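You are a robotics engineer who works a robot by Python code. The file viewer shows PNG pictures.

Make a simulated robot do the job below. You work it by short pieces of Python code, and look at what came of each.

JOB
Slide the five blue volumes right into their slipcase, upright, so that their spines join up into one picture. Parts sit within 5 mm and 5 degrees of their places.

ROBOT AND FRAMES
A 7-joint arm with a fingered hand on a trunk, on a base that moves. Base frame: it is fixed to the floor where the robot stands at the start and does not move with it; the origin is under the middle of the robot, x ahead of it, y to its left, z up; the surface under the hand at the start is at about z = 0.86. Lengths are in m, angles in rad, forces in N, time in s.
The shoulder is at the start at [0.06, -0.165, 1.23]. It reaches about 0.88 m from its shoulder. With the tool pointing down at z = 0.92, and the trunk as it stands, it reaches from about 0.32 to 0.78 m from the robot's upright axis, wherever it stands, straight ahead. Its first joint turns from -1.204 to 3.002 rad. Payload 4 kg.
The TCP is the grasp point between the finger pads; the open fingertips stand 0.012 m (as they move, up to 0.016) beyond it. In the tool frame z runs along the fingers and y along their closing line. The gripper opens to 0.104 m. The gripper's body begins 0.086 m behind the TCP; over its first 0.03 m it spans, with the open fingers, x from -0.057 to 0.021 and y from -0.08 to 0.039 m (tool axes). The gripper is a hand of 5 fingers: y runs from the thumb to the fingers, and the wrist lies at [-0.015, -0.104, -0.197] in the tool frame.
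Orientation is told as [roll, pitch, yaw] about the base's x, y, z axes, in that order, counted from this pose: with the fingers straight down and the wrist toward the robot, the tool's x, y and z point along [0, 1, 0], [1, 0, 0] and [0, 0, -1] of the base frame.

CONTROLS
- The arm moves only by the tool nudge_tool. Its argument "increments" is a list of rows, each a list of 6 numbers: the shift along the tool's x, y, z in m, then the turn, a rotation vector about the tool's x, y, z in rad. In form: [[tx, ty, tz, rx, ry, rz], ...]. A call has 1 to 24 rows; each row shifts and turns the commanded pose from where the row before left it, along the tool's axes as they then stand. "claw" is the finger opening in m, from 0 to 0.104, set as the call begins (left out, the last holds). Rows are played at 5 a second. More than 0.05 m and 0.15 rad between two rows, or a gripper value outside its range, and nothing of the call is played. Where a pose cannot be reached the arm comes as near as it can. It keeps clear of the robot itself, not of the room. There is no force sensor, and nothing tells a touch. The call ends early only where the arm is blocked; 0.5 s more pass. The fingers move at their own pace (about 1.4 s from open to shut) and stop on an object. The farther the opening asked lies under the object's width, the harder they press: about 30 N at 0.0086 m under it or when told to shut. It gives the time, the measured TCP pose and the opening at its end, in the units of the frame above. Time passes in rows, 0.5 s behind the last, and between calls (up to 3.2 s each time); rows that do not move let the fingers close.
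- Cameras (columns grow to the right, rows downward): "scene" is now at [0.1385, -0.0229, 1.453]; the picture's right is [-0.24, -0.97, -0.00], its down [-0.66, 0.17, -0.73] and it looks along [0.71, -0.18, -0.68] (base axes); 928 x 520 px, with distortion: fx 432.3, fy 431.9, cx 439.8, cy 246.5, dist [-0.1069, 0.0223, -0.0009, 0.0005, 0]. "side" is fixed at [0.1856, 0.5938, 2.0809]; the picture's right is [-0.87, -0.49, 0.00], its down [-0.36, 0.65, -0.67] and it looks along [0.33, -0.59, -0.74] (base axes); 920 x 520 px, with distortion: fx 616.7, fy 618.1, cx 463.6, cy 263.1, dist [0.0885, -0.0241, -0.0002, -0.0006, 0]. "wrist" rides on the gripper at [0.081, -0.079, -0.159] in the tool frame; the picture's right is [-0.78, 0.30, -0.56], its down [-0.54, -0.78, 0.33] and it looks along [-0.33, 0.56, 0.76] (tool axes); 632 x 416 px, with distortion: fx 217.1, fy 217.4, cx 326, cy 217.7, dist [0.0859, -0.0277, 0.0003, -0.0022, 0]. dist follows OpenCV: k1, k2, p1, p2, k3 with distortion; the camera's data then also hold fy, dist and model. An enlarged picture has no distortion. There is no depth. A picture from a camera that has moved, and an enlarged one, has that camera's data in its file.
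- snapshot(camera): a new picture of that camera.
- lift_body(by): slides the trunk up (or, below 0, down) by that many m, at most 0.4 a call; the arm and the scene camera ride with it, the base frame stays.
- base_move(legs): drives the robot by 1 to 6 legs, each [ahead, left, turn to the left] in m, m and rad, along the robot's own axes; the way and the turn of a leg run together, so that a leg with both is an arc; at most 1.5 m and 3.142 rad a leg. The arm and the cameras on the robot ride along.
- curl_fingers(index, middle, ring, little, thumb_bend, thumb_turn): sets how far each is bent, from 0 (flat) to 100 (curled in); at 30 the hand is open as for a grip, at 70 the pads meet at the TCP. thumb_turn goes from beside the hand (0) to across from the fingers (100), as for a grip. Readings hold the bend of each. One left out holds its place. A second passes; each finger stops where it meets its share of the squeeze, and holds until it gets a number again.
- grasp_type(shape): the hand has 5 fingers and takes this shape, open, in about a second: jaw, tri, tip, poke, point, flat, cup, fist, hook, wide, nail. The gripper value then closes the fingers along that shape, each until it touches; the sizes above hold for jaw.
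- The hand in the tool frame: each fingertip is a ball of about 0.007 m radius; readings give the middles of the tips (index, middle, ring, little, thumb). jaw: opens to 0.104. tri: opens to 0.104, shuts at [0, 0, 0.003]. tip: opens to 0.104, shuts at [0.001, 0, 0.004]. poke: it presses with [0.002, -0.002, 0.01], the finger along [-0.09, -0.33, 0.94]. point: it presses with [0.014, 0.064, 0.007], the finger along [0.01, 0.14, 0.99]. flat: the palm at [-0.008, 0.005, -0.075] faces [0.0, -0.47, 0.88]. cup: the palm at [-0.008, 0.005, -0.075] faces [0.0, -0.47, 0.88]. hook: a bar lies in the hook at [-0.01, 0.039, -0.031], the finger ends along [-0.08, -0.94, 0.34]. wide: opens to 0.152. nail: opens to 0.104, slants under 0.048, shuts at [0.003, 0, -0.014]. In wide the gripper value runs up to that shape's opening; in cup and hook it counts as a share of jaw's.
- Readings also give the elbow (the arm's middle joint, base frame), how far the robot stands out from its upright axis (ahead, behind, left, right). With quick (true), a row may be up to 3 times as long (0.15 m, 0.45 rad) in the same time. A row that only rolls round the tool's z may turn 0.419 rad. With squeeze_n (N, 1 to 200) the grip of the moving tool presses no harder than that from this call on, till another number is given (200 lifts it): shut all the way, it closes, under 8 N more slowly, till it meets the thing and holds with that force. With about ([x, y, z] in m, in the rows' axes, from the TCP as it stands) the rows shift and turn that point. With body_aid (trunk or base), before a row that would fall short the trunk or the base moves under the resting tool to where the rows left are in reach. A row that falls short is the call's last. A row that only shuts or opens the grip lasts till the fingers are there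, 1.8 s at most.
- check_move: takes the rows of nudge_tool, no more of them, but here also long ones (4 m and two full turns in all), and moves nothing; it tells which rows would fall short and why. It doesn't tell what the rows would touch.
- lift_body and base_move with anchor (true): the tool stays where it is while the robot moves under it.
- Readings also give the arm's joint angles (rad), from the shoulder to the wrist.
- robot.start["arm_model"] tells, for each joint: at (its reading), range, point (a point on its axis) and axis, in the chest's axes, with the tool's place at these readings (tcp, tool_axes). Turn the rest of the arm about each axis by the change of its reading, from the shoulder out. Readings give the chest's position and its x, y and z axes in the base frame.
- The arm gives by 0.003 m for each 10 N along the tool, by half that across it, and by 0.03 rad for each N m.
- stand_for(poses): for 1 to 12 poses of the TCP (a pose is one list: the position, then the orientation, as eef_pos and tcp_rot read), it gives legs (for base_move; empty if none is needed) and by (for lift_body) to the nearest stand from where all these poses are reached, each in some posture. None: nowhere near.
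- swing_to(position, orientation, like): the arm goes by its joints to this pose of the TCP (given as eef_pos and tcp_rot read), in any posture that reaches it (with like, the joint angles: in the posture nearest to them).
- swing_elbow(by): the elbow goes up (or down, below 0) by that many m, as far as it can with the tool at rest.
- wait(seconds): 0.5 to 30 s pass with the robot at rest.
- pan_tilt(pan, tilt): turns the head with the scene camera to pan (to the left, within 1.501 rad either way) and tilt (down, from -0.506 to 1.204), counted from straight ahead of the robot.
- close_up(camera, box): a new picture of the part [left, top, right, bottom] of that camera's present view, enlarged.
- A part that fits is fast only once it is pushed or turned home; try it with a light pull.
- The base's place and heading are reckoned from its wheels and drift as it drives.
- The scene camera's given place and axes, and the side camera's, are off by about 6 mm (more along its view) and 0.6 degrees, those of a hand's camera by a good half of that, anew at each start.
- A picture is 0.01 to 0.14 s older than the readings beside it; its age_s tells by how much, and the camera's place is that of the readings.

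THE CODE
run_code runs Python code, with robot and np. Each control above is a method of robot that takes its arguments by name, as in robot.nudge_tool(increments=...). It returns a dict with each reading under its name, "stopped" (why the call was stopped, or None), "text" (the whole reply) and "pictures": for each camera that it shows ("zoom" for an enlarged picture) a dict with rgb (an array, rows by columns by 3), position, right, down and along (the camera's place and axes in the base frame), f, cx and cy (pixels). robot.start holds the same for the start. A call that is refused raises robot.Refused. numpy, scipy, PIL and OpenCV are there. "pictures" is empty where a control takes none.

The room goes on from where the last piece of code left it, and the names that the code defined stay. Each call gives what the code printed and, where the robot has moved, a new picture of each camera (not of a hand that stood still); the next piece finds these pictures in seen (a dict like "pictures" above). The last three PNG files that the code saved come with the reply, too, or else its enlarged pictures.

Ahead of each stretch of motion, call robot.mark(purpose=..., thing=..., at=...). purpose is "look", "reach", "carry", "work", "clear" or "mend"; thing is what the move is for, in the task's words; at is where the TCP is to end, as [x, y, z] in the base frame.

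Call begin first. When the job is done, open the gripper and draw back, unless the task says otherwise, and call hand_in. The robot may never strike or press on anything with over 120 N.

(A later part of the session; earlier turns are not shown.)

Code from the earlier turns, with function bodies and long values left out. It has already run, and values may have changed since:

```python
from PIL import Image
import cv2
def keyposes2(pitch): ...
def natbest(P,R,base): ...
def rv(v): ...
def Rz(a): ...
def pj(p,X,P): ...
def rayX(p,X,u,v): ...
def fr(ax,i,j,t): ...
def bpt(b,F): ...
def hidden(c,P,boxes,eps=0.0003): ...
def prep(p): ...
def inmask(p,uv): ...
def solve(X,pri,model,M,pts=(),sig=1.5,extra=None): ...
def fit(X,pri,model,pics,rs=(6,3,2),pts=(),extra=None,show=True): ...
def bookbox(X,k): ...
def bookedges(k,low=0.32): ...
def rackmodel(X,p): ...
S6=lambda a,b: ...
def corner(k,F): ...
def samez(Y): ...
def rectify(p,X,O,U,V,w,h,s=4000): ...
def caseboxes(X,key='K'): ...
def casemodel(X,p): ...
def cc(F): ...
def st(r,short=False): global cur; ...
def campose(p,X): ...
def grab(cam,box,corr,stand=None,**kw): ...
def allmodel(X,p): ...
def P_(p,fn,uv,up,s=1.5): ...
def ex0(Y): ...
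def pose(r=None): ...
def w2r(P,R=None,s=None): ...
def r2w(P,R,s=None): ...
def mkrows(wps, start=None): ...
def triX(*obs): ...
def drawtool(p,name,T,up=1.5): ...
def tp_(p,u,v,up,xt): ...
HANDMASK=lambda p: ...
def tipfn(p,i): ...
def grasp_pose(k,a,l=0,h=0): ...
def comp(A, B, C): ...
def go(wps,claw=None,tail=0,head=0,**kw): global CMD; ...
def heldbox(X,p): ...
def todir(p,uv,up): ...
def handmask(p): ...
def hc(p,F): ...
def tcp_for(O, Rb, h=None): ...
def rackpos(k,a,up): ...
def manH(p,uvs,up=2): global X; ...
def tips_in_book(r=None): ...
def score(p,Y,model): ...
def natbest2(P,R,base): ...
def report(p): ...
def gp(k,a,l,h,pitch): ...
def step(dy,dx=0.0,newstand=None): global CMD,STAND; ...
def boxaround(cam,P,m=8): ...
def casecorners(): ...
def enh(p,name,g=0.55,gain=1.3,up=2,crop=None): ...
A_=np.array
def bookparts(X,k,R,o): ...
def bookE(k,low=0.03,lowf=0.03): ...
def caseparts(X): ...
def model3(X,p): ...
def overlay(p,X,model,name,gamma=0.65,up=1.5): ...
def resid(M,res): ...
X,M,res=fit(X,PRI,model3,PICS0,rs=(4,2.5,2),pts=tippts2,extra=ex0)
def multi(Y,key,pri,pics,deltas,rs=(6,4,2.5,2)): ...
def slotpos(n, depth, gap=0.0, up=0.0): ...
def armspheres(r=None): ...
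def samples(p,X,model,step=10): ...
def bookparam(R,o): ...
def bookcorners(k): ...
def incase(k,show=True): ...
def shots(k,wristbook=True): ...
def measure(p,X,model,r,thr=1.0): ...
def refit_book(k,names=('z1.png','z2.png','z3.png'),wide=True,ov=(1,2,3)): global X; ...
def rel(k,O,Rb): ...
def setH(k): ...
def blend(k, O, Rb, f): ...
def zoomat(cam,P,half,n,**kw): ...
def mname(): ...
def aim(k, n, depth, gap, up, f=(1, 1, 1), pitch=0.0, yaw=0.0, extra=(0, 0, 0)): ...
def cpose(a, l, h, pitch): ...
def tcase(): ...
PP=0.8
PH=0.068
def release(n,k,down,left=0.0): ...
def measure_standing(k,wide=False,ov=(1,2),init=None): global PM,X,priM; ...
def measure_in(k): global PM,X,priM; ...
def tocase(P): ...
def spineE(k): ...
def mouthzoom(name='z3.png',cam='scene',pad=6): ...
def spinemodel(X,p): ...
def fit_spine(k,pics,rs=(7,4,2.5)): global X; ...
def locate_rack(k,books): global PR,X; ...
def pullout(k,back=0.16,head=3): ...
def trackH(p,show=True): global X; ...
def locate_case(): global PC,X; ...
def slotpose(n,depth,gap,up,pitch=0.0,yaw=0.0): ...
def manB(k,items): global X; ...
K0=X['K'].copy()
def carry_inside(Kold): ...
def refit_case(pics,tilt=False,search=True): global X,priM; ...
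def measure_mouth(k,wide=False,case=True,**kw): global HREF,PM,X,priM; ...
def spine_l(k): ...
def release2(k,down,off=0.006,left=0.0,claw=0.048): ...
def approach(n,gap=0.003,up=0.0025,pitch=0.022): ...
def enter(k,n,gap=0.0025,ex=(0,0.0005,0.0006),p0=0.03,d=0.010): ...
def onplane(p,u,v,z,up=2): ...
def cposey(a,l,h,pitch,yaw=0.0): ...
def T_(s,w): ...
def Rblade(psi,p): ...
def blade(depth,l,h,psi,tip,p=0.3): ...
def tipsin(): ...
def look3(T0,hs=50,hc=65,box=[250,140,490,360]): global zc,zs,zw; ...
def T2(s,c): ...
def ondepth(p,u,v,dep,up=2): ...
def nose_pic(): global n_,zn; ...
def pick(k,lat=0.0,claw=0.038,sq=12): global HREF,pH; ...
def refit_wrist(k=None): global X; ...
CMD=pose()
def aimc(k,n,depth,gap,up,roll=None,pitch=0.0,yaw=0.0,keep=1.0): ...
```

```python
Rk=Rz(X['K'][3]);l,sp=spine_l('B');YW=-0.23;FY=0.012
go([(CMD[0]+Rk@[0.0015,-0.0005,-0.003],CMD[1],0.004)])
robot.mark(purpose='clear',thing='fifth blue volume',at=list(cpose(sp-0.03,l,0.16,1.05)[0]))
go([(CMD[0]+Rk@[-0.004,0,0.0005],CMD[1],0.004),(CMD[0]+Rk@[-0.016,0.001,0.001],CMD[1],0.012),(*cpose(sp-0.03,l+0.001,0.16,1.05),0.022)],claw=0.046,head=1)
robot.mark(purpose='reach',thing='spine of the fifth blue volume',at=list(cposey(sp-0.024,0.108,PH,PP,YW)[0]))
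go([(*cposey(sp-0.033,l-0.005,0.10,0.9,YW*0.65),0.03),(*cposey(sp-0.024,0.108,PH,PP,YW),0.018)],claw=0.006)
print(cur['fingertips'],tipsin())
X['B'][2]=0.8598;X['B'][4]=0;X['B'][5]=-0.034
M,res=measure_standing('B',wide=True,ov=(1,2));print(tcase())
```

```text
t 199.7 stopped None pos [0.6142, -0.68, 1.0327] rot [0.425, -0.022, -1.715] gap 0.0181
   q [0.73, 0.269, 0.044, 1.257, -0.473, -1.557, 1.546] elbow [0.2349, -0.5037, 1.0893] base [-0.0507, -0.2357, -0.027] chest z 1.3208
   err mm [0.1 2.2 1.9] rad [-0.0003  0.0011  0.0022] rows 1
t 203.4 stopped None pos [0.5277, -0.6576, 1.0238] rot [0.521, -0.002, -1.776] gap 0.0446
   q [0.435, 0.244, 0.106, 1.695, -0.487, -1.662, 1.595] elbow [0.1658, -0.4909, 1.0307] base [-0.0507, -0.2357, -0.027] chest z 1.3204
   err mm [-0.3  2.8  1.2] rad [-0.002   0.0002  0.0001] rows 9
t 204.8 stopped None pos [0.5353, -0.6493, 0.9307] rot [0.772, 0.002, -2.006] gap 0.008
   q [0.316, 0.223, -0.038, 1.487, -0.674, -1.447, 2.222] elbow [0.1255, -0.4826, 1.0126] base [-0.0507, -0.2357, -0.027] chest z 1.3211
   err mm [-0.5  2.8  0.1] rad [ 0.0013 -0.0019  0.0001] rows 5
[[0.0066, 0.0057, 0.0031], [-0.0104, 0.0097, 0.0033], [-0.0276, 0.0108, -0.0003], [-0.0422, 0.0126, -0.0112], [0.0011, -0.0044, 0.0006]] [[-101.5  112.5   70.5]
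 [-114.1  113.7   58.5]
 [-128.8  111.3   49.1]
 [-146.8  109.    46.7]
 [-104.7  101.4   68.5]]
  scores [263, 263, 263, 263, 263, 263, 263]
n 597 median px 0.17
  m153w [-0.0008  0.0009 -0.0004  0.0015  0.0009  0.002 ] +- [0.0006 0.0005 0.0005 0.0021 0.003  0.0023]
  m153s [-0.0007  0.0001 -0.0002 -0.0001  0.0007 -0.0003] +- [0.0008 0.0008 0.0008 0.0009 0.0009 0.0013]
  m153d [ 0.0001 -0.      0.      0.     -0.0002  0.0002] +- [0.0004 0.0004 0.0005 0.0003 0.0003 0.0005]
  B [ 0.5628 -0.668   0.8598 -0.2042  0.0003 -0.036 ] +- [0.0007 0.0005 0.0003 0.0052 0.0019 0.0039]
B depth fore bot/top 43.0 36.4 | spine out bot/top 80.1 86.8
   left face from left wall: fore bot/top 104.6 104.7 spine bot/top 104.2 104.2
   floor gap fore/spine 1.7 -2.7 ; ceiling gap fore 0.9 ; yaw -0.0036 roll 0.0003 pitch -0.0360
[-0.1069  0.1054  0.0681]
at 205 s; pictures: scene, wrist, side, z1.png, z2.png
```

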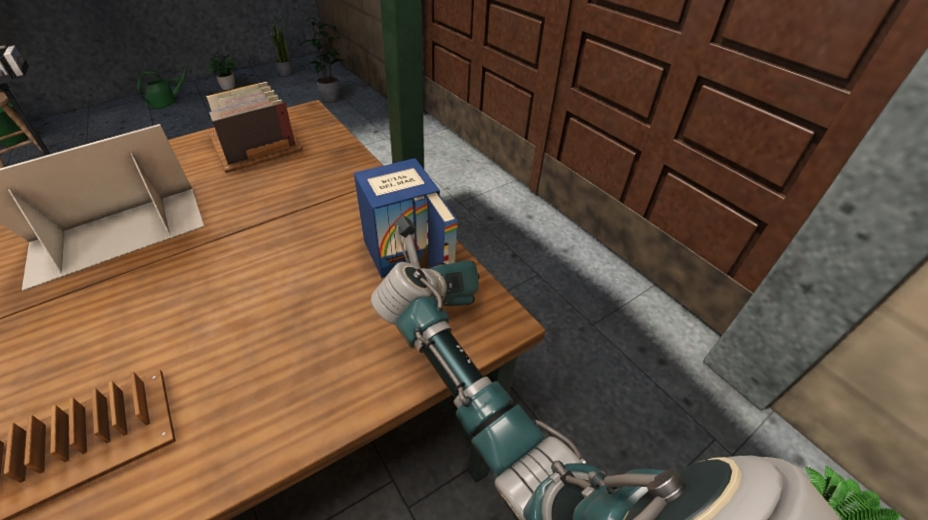

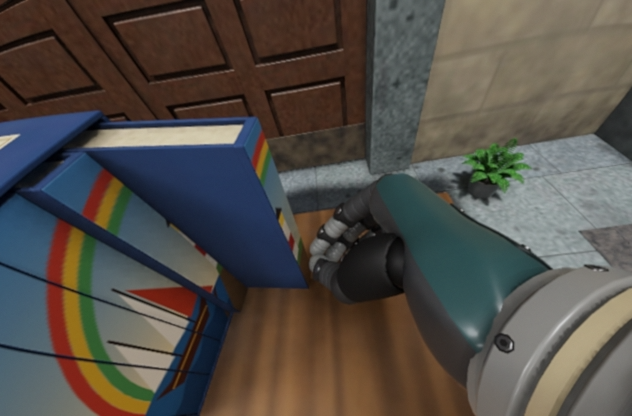

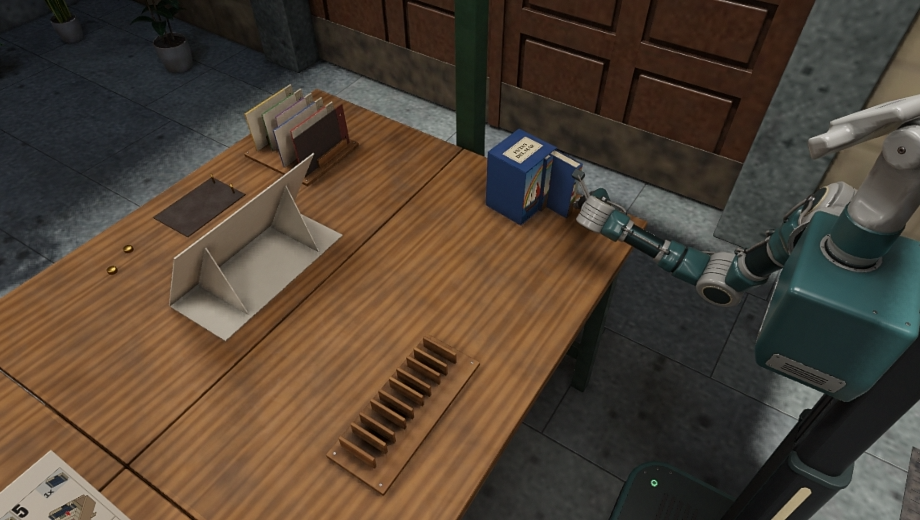

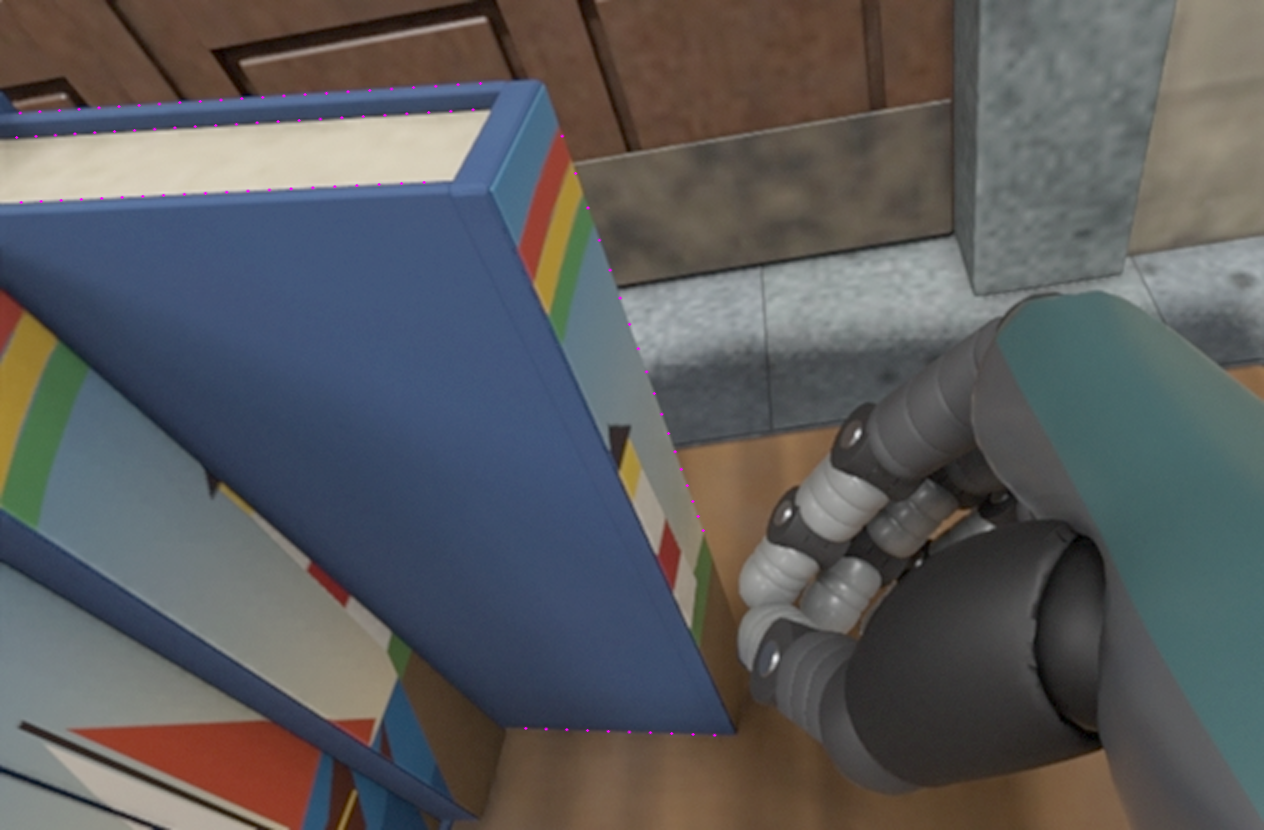

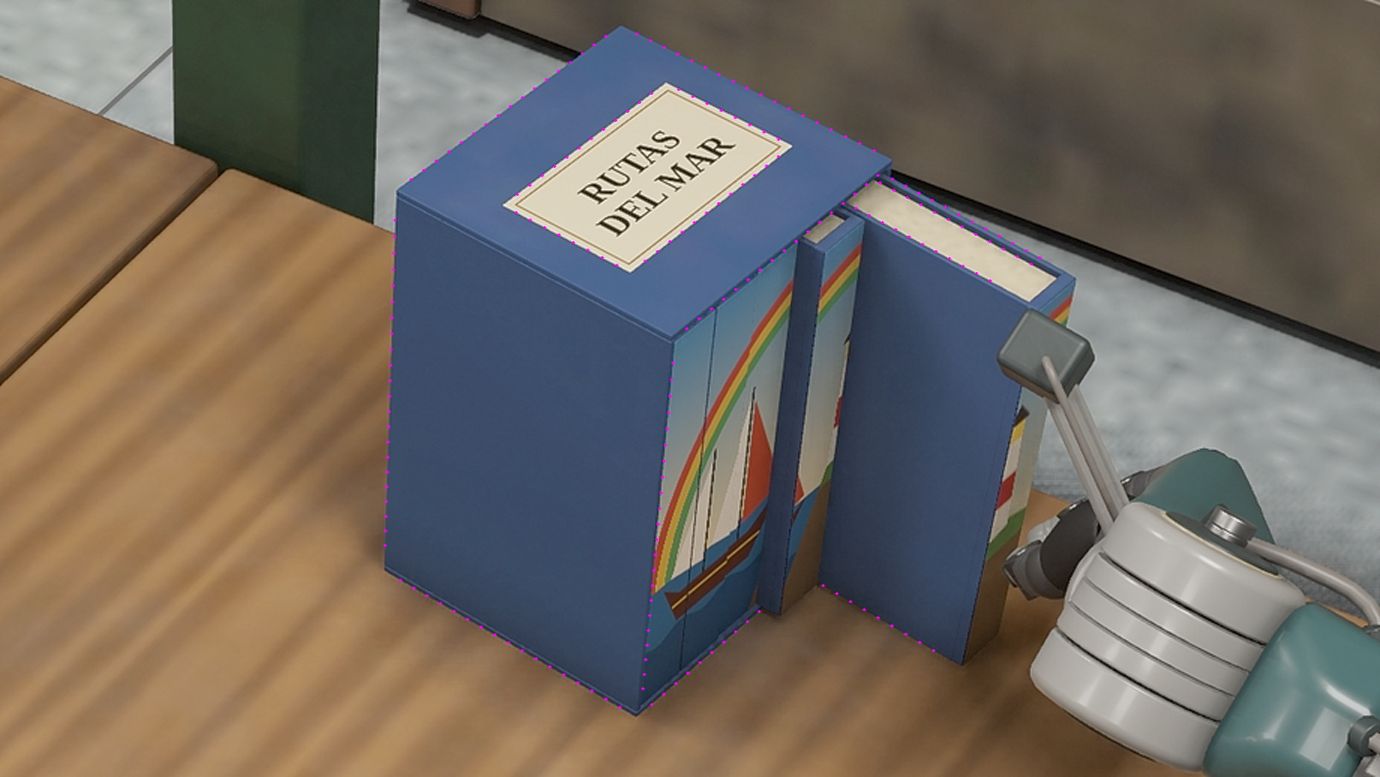

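```python
l,sp=spine_l('B')
robot.mark(purpose='work',thing='fifth blue volume',at=list(cposey(0.0015-FY,0.109,PH,PP,YW)[0]))
go([(*cposey(sp-0.003-FY,0.109,PH-0.001,PP,YW),0.006),(*cposey(sp+0.018-FY,0.109,PH-0.001,PP,YW),0.007),(*cposey(-0.018-FY,0.109,PH-0.001,PP,YW),0.009)])
print(tcase(),cur['fingertips'],tipsin())
X['B']=bookparam(*slotpos(4,X['dim'][0]-0.018,0.001,0)[::-1])
M,res=measure_standing('B',wide=True,ov=(1,2));refit_case(PM,search=False)
```

```text
t 207.3 stopped None pos [0.6096, -0.6674, 0.9322] rot [0.768, 0.004, -2.006] gap 0.0057
   q [0.56, 0.208, -0.051, 1.121, -0.696, -1.325, 2.272] elbow [0.1978, -0.4819, 1.0511] base [-0.0507, -0.2357, -0.027] chest z 1.321
   err mm [-0.3  1.1  2.6] rad [0.0048 0.0008 0.0001] rows 10
[-0.0305  0.108   0.0696] [[0.0072, 0.0103, 0.0046], [-0.0111, 0.01, 0.0033], [-0.0276, 0.0108, -0.0003], [-0.0422, 0.0126, -0.0112], [-0.0007, -0.0117, 0.0029]] [[-24.7 119.9  71.3]
 [-38.3 116.4  59.5]
 [-52.5 113.9  50.6]
 [-70.5 111.5  48.3]
 [-26.3  96.9  67.1]]
  scores [245, 244, 245, 244, 244, 244, 244]
n 498 median px 0.17
  m154w [ 0.0005  0.0013 -0.0006 -0.0006  0.0034  0.0008] +- [0.0003 0.0005 0.0005 0.0023 0.0024 0.002 ]
  m154s [-0.0003 -0.      0.     -0.      0.0011  0.0002] +- [0.0008 0.0008 0.0009 0.0009 0.0009 0.0015]
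  m154d [ 0.0001 -0.      0.      0.     -0.0002  0.0001] +- [0.0004 0.0004 0.0005 0.0003 0.0003 0.0005]
  B [ 0.624  -0.6786  0.863  -0.2378  0.0087  0.0027] +- [0.0011 0.0013 0.0004 0.0337 0.0074 0.0072]
B depth fore bot/top 105.2 105.6 | spine out bot/top 18.0 17.6
   left face from left wall: fore bot/top 107.0 108.6 spine bot/top 102.4 104.1
   floor gap fore/spine 0.1 0.5 ; ceiling gap fore 2.4 ; yaw -0.0372 roll 0.0087 pitch 0.0027
  scores [201]
case moved from start (mm,mm,mm,rad..) [ 1.9981 19.0619 -0.     -0.1213  0.0001  0.    ] wrist corr [-0.0017  0.0015 -0.0015  0.001  -0.0003  0.0029]
at 207 s; pictures: scene, wrist, side, z1.png, z2.png
```

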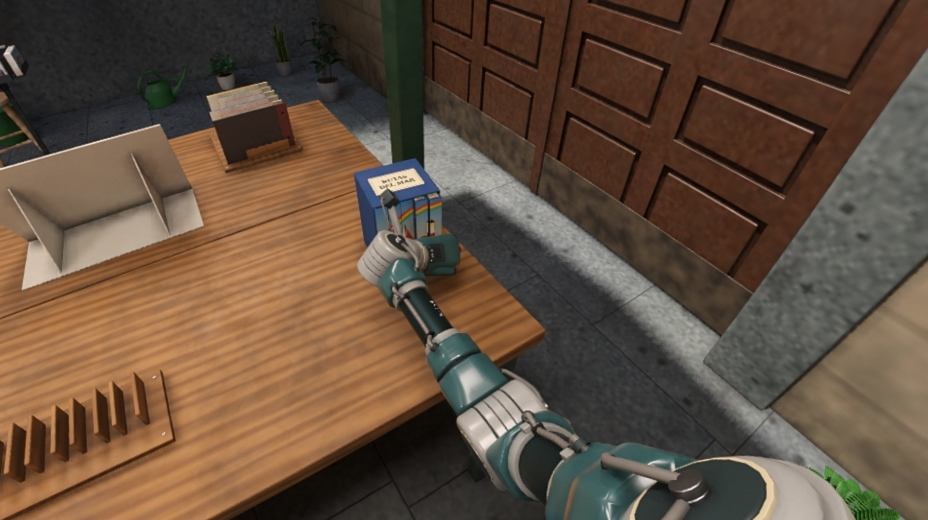

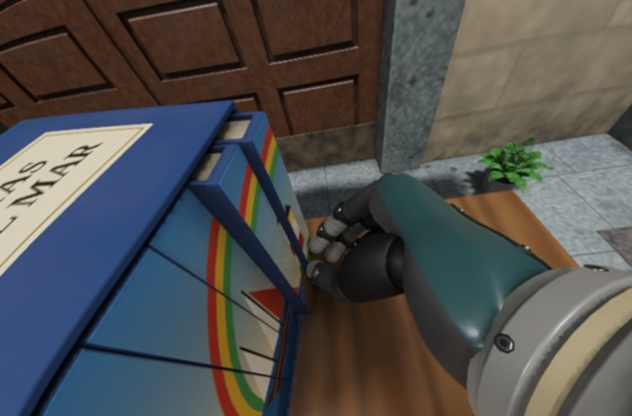

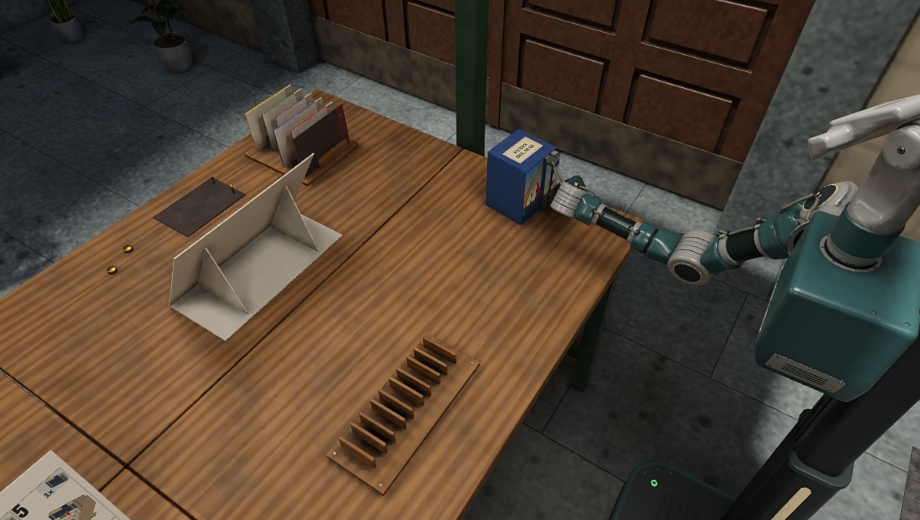

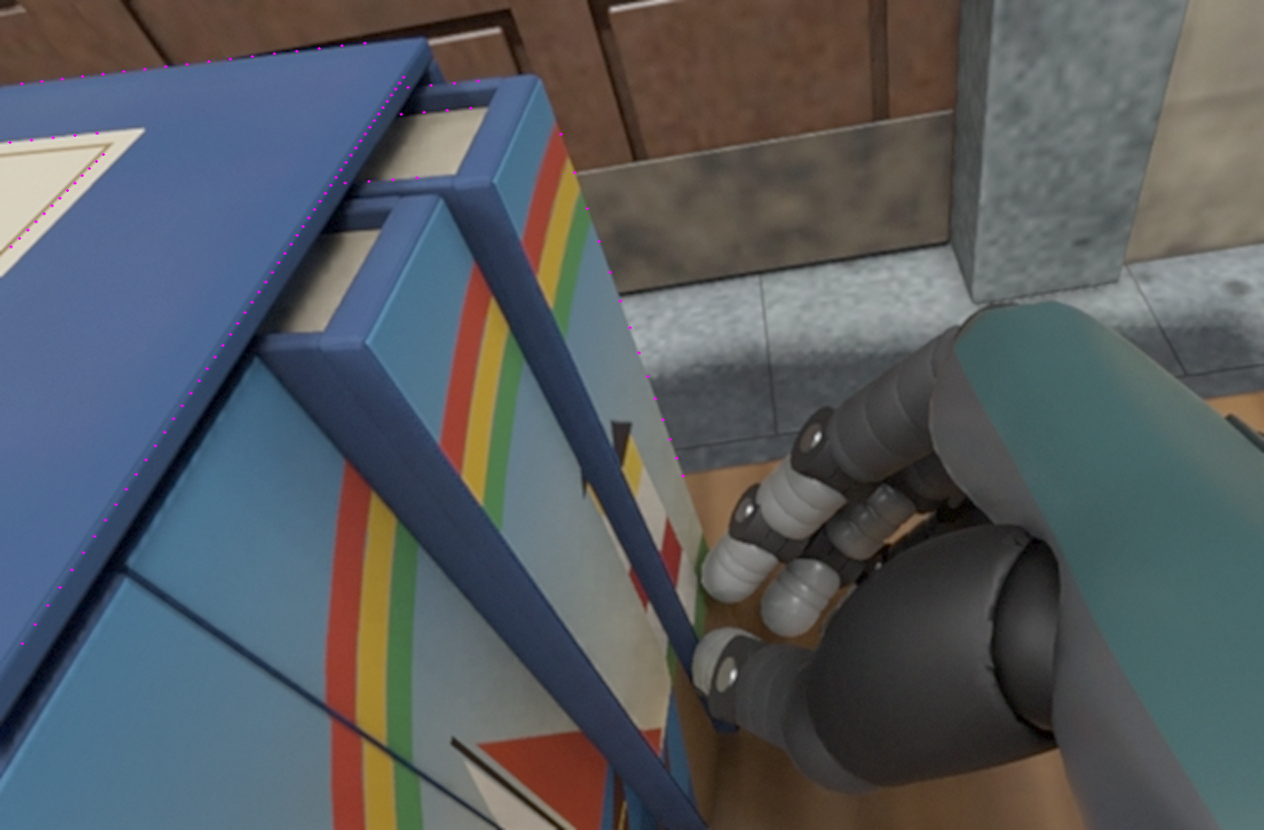

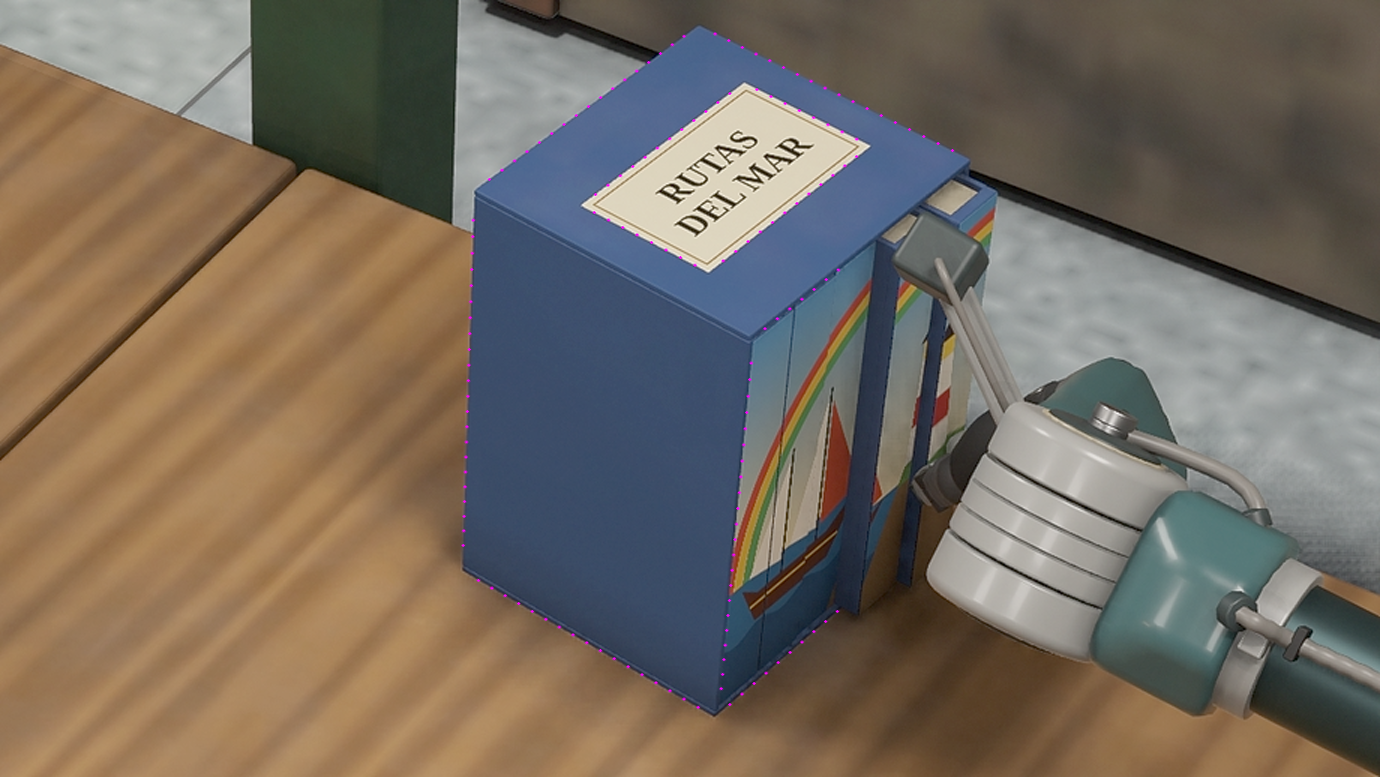

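```python
Rk=Rz(X['K'][3])
go([(CMD[0]+Rk@[0.012,0,0],CMD[1],0.006),(CMD[0]+Rk@[0.0208,0,0],CMD[1],0.0045)])
print(tcase(),cur['fingertips'],tipsin())
INSIDE='DACEB'
X['B']=bookparam(*slotpos(4,X['dim'][0]+0.002,0.001,0)[::-1]);X['E']=bookparam(*slotpos(3,X['dim'][0]+0.0015,0.0,0)[::-1])
measure_in('B');refit_case([dict(p,occ='DACEB',books='') for p in PM],search=False)
```

```text
t 208.6 stopped None pos [0.6285, -0.6704, 0.931] rot [0.767, 0.002, -2.008] gap 0.0058
   q [0.632, 0.202, -0.058, 1.004, -0.707, -1.286, 2.297] elbow [0.2175, -0.478, 1.0684] base [-0.0508, -0.2357, -0.027] chest z 1.3219
   err mm [-1.7  2.3  1.4] rad [ 0.0034  0.0026 -0.0019] rows 4
[-0.0113  0.1073  0.0684] [[0.0053, 0.0103, 0.0041], [-0.0111, 0.01, 0.0033], [-0.0276, 0.0108, -0.0003], [-0.0422, 0.0126, -0.0112], [-0.0007, -0.0103, 0.0033]] [[ -7.2 118.8  69.1]
 [-19.2 115.7  58.3]
 [-33.3 113.2  49.5]
 [-51.3 110.8  47.2]
 [ -7.2  97.6  65.6]]
n 360 median px 0.17
  m155w [-0.0001  0.0012  0.0003 -0.0003 -0.0008  0.0038] +- [0.0002 0.0006 0.0005 0.0027 0.0022 0.0021]
  m155s [-0.0004 -0.      0.0003  0.0001  0.0011 -0.0005] +- [0.0008 0.0008 0.0008 0.001  0.001  0.0015]
  m155d [ 0.0001  0.      0.      0.     -0.0002  0.    ] +- [0.0004 0.0004 0.0005 0.0003 0.0003 0.0005]
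  scores [194]
case moved from start (mm,mm,mm,rad..) [ 2.1583 18.9741  0.0001 -0.1205  0.0001  0.    ] wrist corr [-0.0003  0.0012  0.0003 -0.0005 -0.0008  0.004 ]
at 209 s; pictures: scene, wrist, side, z1.png, z2.png, z3.png
```

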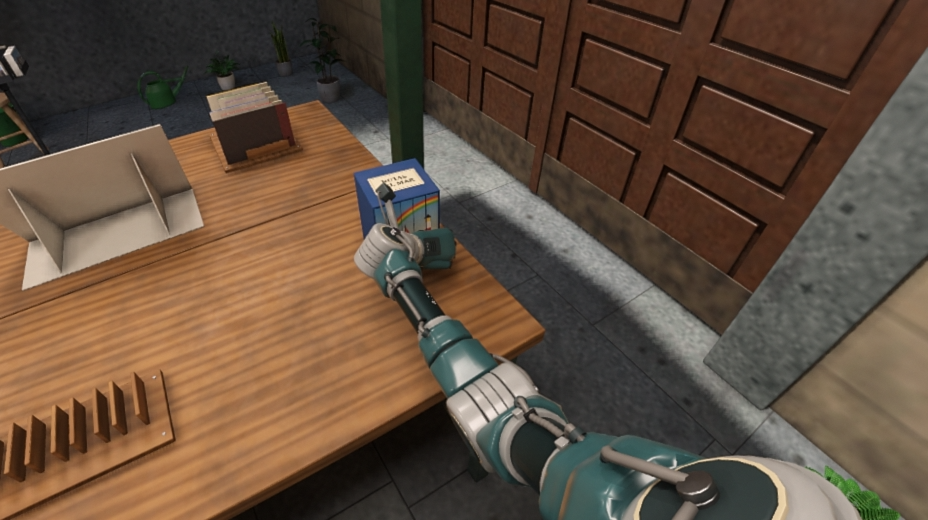

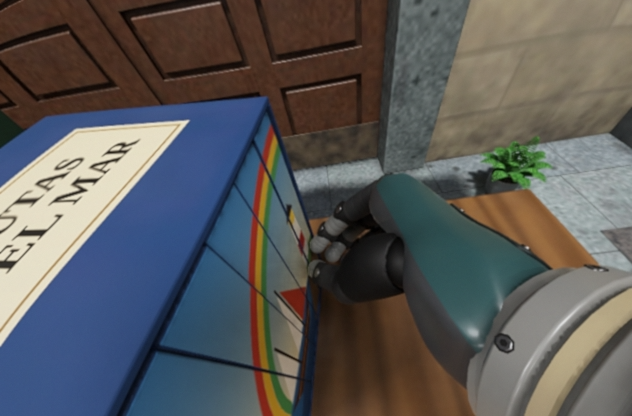

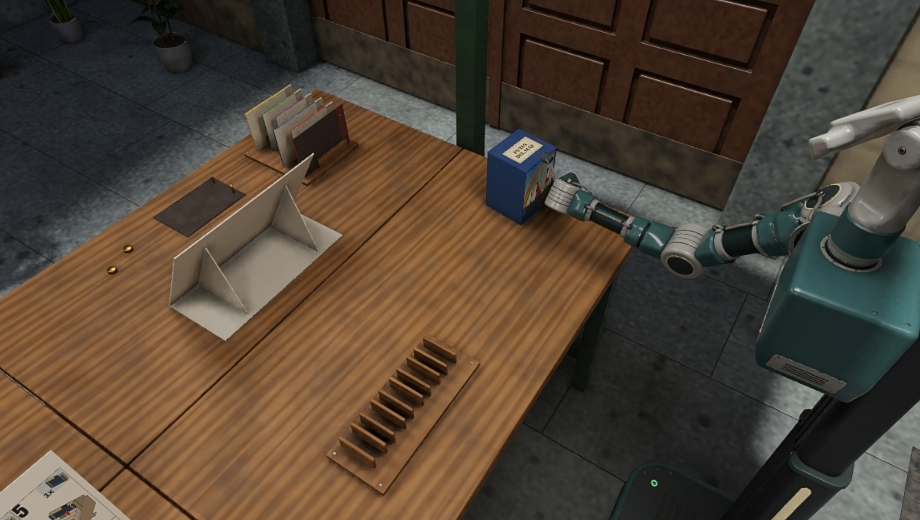

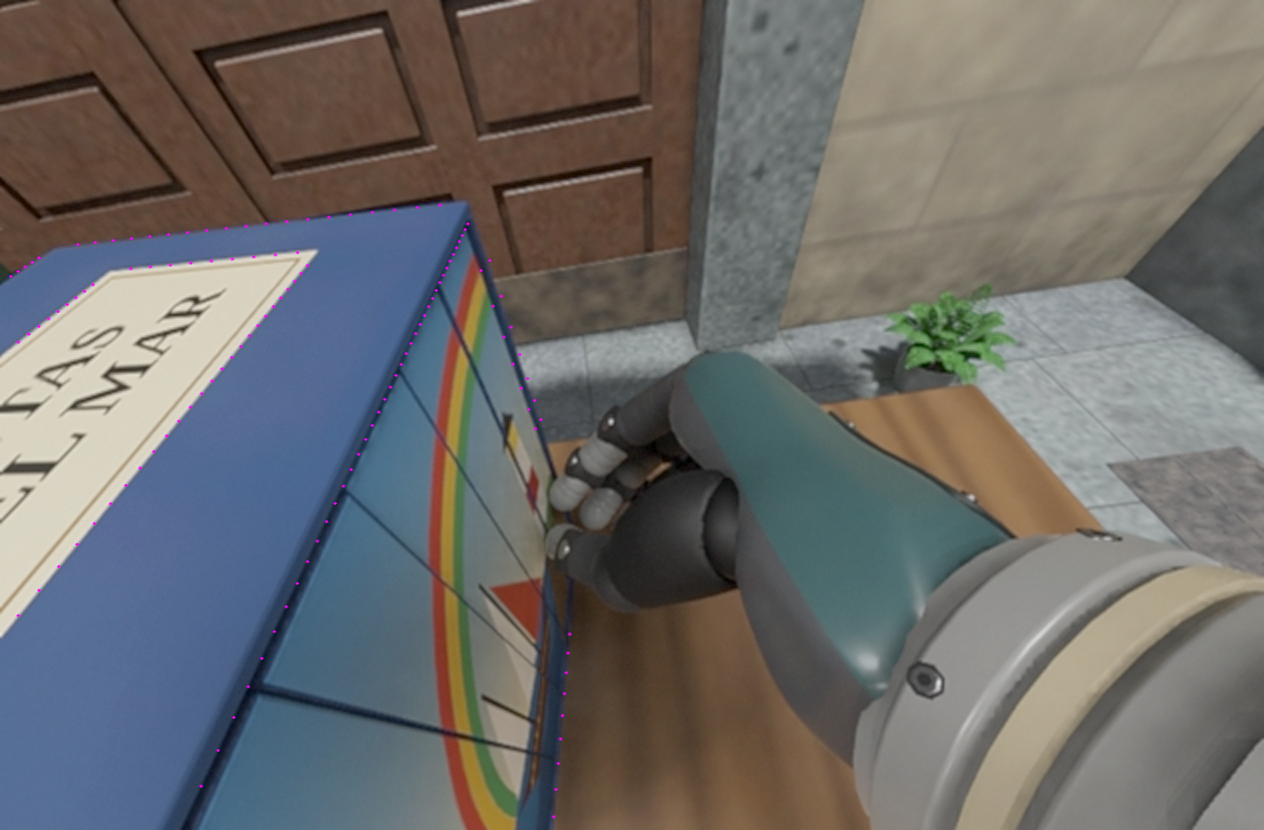

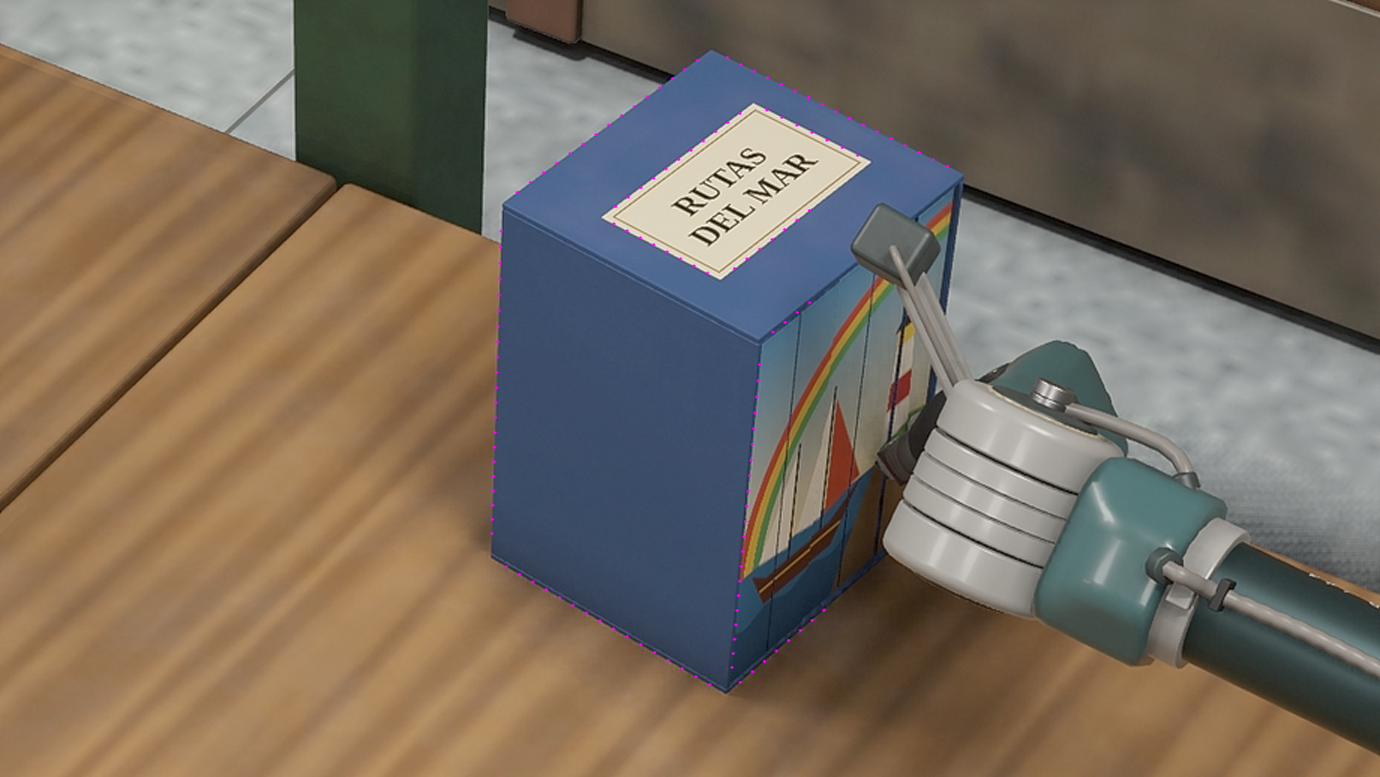

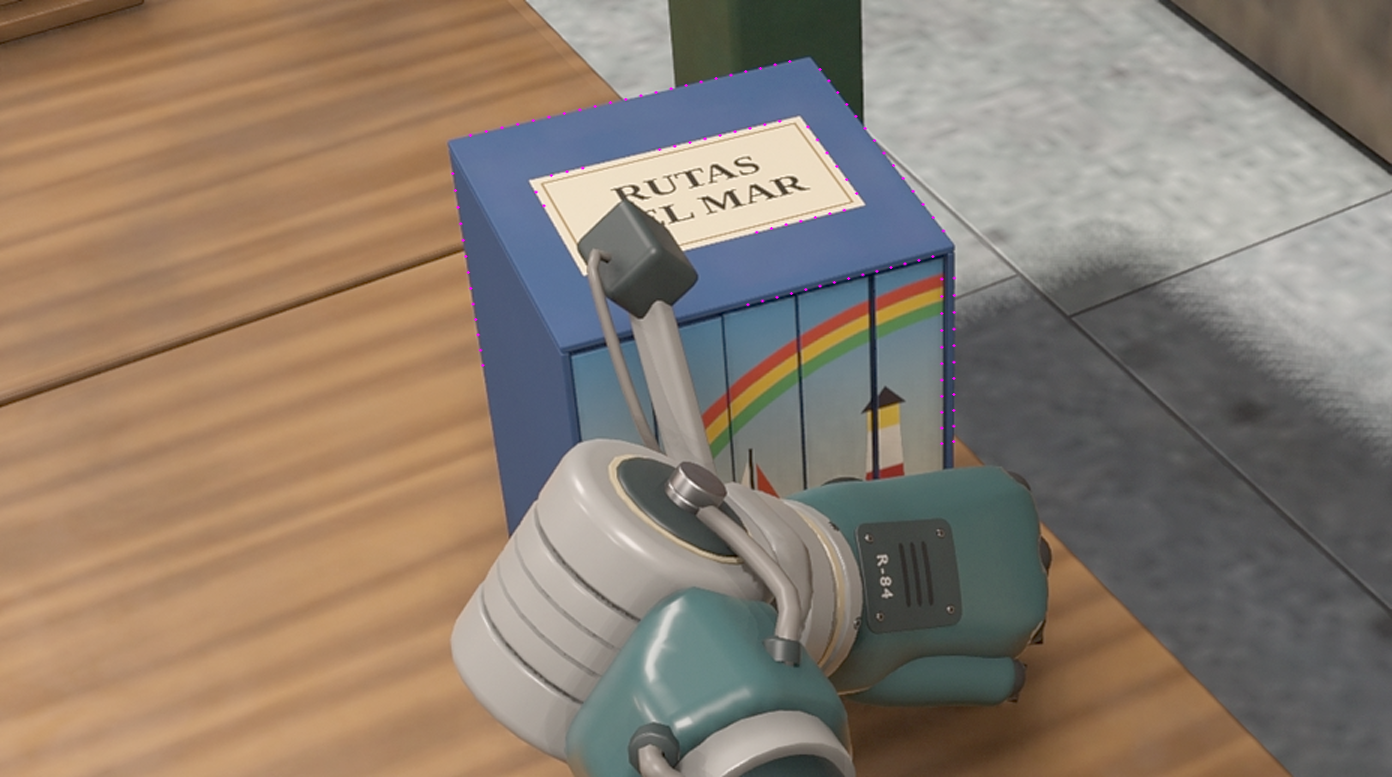

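```python
K=X['K'];Dd,W,Hh,t=X['cdim'];n_=mname()
za=zoomat('wrist',K[:3]+Rz(K[3])@[0.001,W/2-t-0.085,0.184],70,n_)
zb=zoomat('side',K[:3]+Rz(K[3])@[0.0,W/2-t-0.05,0.0],22,n_)
zc=zoomat('scene',K[:3]+Rz(K[3])@[0.0,W/2-t-0.066,0.175],30,n_)
for z,nm in ((za,'z1.png'),(zb,'z2.png'),(zc,'z3.png')):
    u=2 if z is za else 1.5
    Image.fromarray(cv2.resize(((z['rgb']/255.)**0.55*255).astype(np.uint8),None,fx=u,fy=u,interpolation=cv2.INTER_CUBIC)).save(nm)
```

```text
at 209 s; pictures: z1.png, z2.png, z3.png
```

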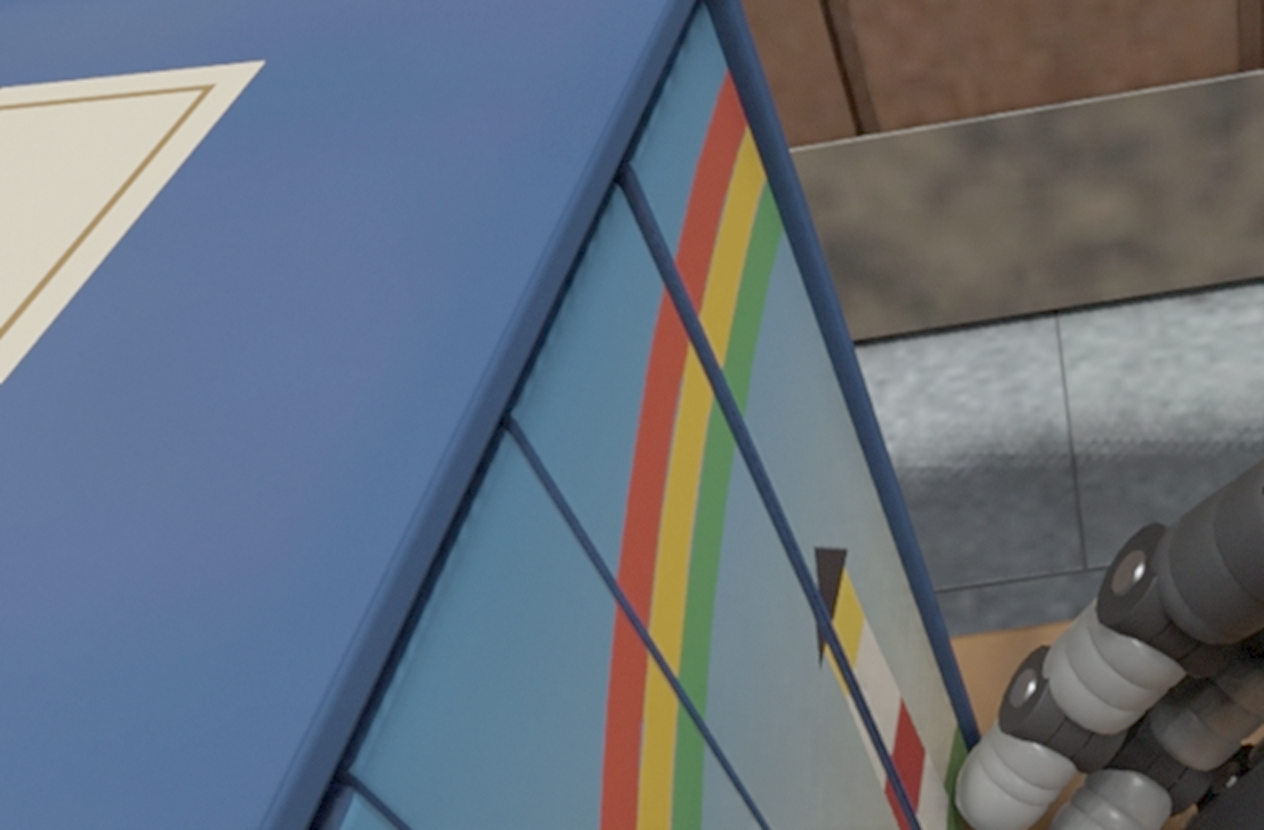

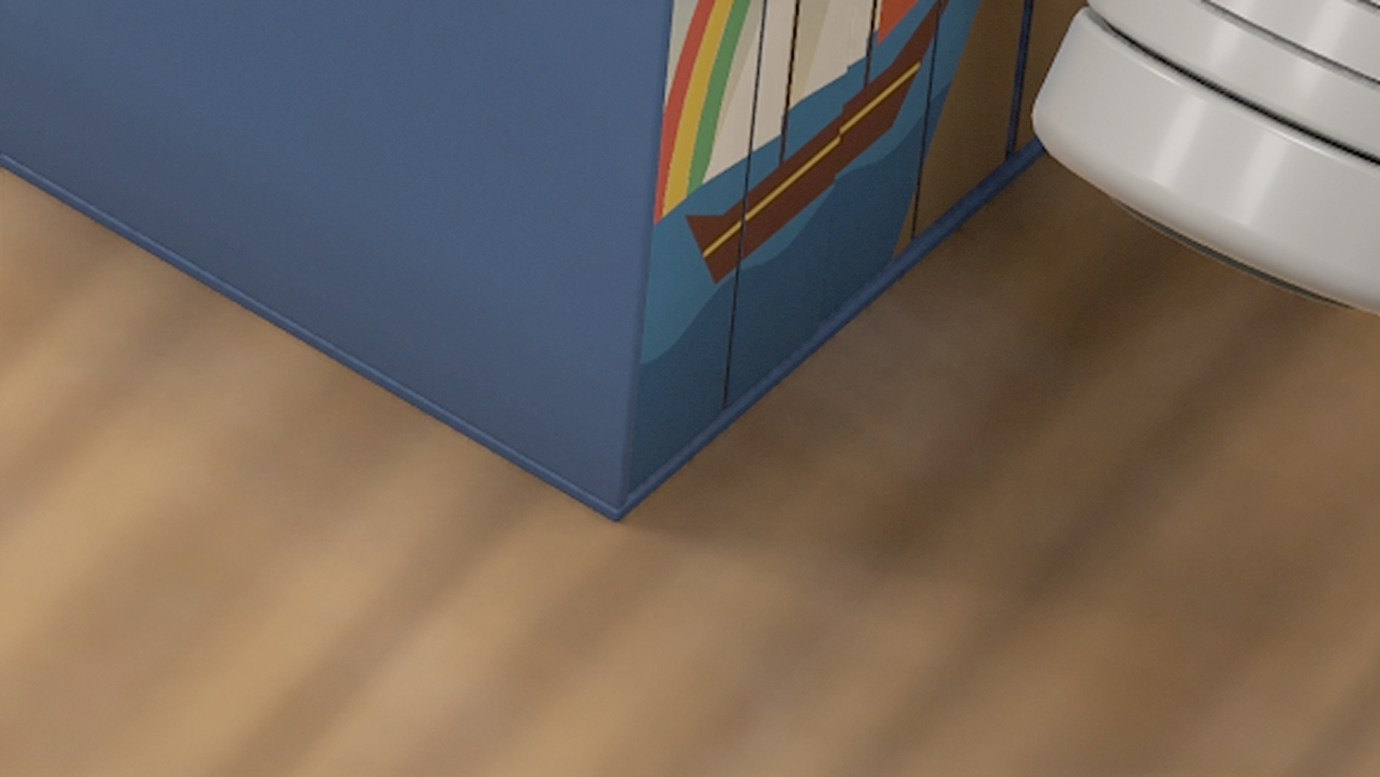

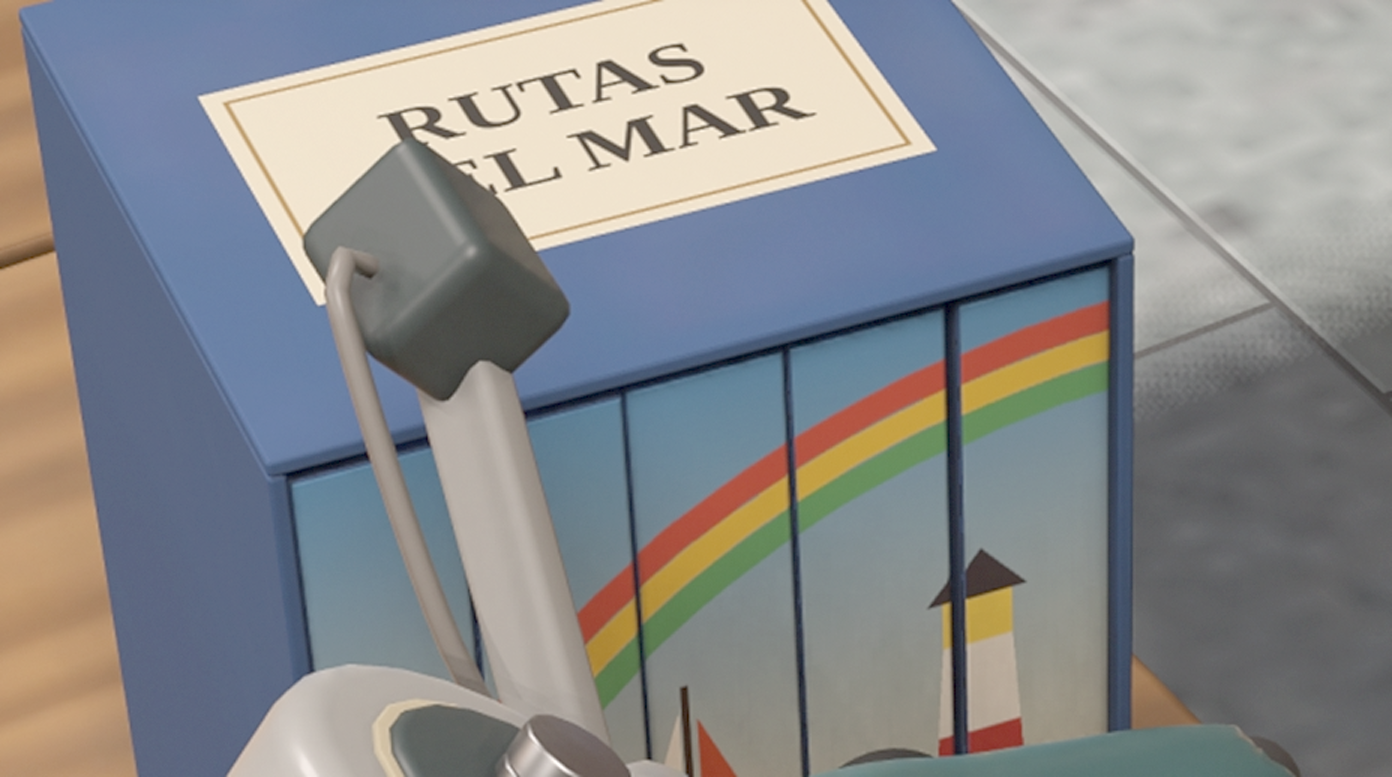

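```python
ztop=X['K'][2]+0.0027+0.1840
for nm,(u,v) in dict(A2=(352,792),C1=(354,775),C2=(500,432),E1=(513,415),E2=(617,186),B1=(632,166),B2=(702,8)).items(): print(nm,onplane(za,u,v,ztop))
im=zb['rgb'].astype(float);K=X['K'];Dd,W,Hh,t=X['cdim']
from scipy.ndimage import map_coordinates
for n2,k in enumerate('DACEB'):
    ls=(n2+np.linspace(0.25,0.75 if k!='B' else 0.3,15))*0.0259+(0.001 if k=='B' else 0);ds=np.arange(-0.006,0.0081,0.0005)
    prof=[]
    for d in ds:
        P=A_([K[:3]+Rz(K[3])@[d,W/2-t-l_,t] for l_ in ls]);uv=pj(zb,X,P)[0]
        prof.append([map_coordinates(im[...,c],[uv[:,1],uv[:,0]],order=1).mean() for c in range(3)])
    prof=A_(prof);print(k,' '.join('%.1f:%d/%d'%(d*1e3,p[1],p[2]) for d,p in zip(ds,prof) if -0.0021<d<0.0051))
```

```text
A2 [  1.6  52.  184. ]
C1 [  1.9  53.  184. ]
C2 [  2.8  77.7 184. ]
E1 [  2.4  79.2 184. ]
E2 [  2.7 103.6 184. ]
B1 [  2.2 106.1 184. ]
B2 [  2.6 129.6 184. ]
D -2.0:26/14 -1.5:25/16 -1.0:16/17 -0.5:15/24 0.0:20/34 0.5:25/40 1.0:23/36 1.5:17/27 2.0:17/26 2.5:18/27 3.0:18/27 3.5:19/28 4.0:19/28 4.5:19/28 5.0:19/29
A -2.0:23/15 -1.5:23/17 -1.0:14/16 -0.5:13/21 0.0:18/30 0.5:20/35 1.0:20/33 1.5:15/26 2.0:14/22 2.5:15/23 3.0:15/24 3.5:15/24 4.0:16/24 4.5:16/24 5.0:16/24
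C -2.0:20/13 -1.5:20/14 -1.0:12/14 -0.5:11/19 0.0:16/28 0.5:20/34 1.0:21/35 1.5:18/31 2.0:16/27 2.5:13/22 3.0:14/22 3.5:14/22 4.0:14/23 4.5:14/23 5.0:15/23
E -2.0:10/5 -1.5:10/6 -1.0:7/8 -0.5:7/12 0.0:10/18 0.5:12/22 1.0:12/22 1.5:11/19 2.0:9/17 2.5:8/12 3.0:11/8 3.5:13/5 4.0:13/5 4.5:14/6 5.0:14/6
B -2.0:83/72 -1.5:83/72 -1.0:79/69 -0.5:70/63 0.0:55/51 0.5:43/45 1.0:29/34 1.5:16/23 2.0:11/19 2.5:12/13 3.0:14/8 3.5:14/6 4.0:14/5 4.5:13/5 5.0:13/6
at 209 s; pictures: none, as the robot has not moved
```

```python
Rk=Rz(X['K'][3]);Pe,Re=cposey(-0.15,0.16,0.15,0.8,0.05)
robot.mark(purpose='clear',thing='blue volumes in the slipcase',at=list(Pe))
go([(CMD[0]+Rk@[-0.024,0,0.003],CMD[1],0.013)])
go([(*cposey(-0.075,0.12,0.095,0.8,-0.14),0.03),(Pe,Re,0.035)],claw=0.104,tail=1)
measure_in('B');refit_case([dict(p,occ='DACEB',books='') for p in PM],search=False)
K=X['K'];n_=mname()
zc=zoomat('scene',K[:3]+Rz(K[3])@[0.0,0,0.10],62,n_);zb=zoomat('side',K[:3]+Rz(K[3])@[0.03,0,0.10],55,n_);za=zoomat('wrist',K[:3]+Rz(K[3])@[0.0,0,0.11],85,n_)
for z,nm in ((za,'z1.png'),(zb,'z2.png'),(zc,'z3.png')):
    u=2 if z is za else 1.5
    Image.fromarray(cv2.resize(((z['rgb']/255.)**0.65*255).astype(np.uint8),None,fx=u,fy=u,interpolation=cv2.INTER_CUBIC)).save(nm)
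c0=K0[:3]+Rz(K0[3])@[0.065,0,0];c1=K[:3]+Rz(K[3])@[0.065,0,0];print('case centre moved mm',np.linalg.norm(c1-c0)*1e3,'deg',np.degrees(K[3]-K0[3]))
```

```text
t 209.6 stopped None pos [0.6074, -0.6668, 0.9345] rot [0.769, 0.003, -2.004] gap 0.0061
   q [0.55, 0.222, -0.066, 1.152, -0.675, -1.346, 2.267] elbow [0.1952, -0.4827, 1.0474] base [-0.0506, -0.2358, -0.027] chest z 1.3191
   err mm [0.7 1.1 1.9] rad [0.0035 0.0004 0.0021] rows 2
t 211.3 stopped None pos [0.4834, -0.6925, 1.0131] rot [0.771, 0.005, -1.722] gap 0.0968
   q [0.112, 0.438, 0.14, 1.899, -0.284, -1.412, 1.861] elbow [0.0545, -0.555, 1.0171] base [-0.0507, -0.2357, -0.027] chest z 1.3207
   err mm [1.2 1.1 0.5] rad [ 0.0049 -0.001   0.0056] rows 6
n 591 median px 0.11
  m156w [-0.0014  0.0001 -0.0004  0.0003  0.0001  0.0003] +- [0.0003 0.0006 0.0005 0.0015 0.0018 0.0017]
  m156s [-0.0011 -0.      0.0003 -0.0001  0.0006 -0.0006] +- [0.0008 0.0007 0.0006 0.0008 0.0009 0.0011]
  m156d [ 0.     -0.     -0.     -0.     -0.0001  0.0001] +- [0.0004 0.0004 0.0005 0.0003 0.0003 0.0005]
  scores [327]
case moved from start (mm,mm,mm,rad..) [ 2.0573 18.8887 -0.     -0.1181  0.0001  0.    ] wrist corr [-0.0012 -0.0001 -0.0003 -0.      0.0007  0.0014]
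case centre moved mm 11.333287522882593 deg -6.768168579471926
at 216 s; pictures: scene, wrist, side, z1.png, z2.png, z3.png
```

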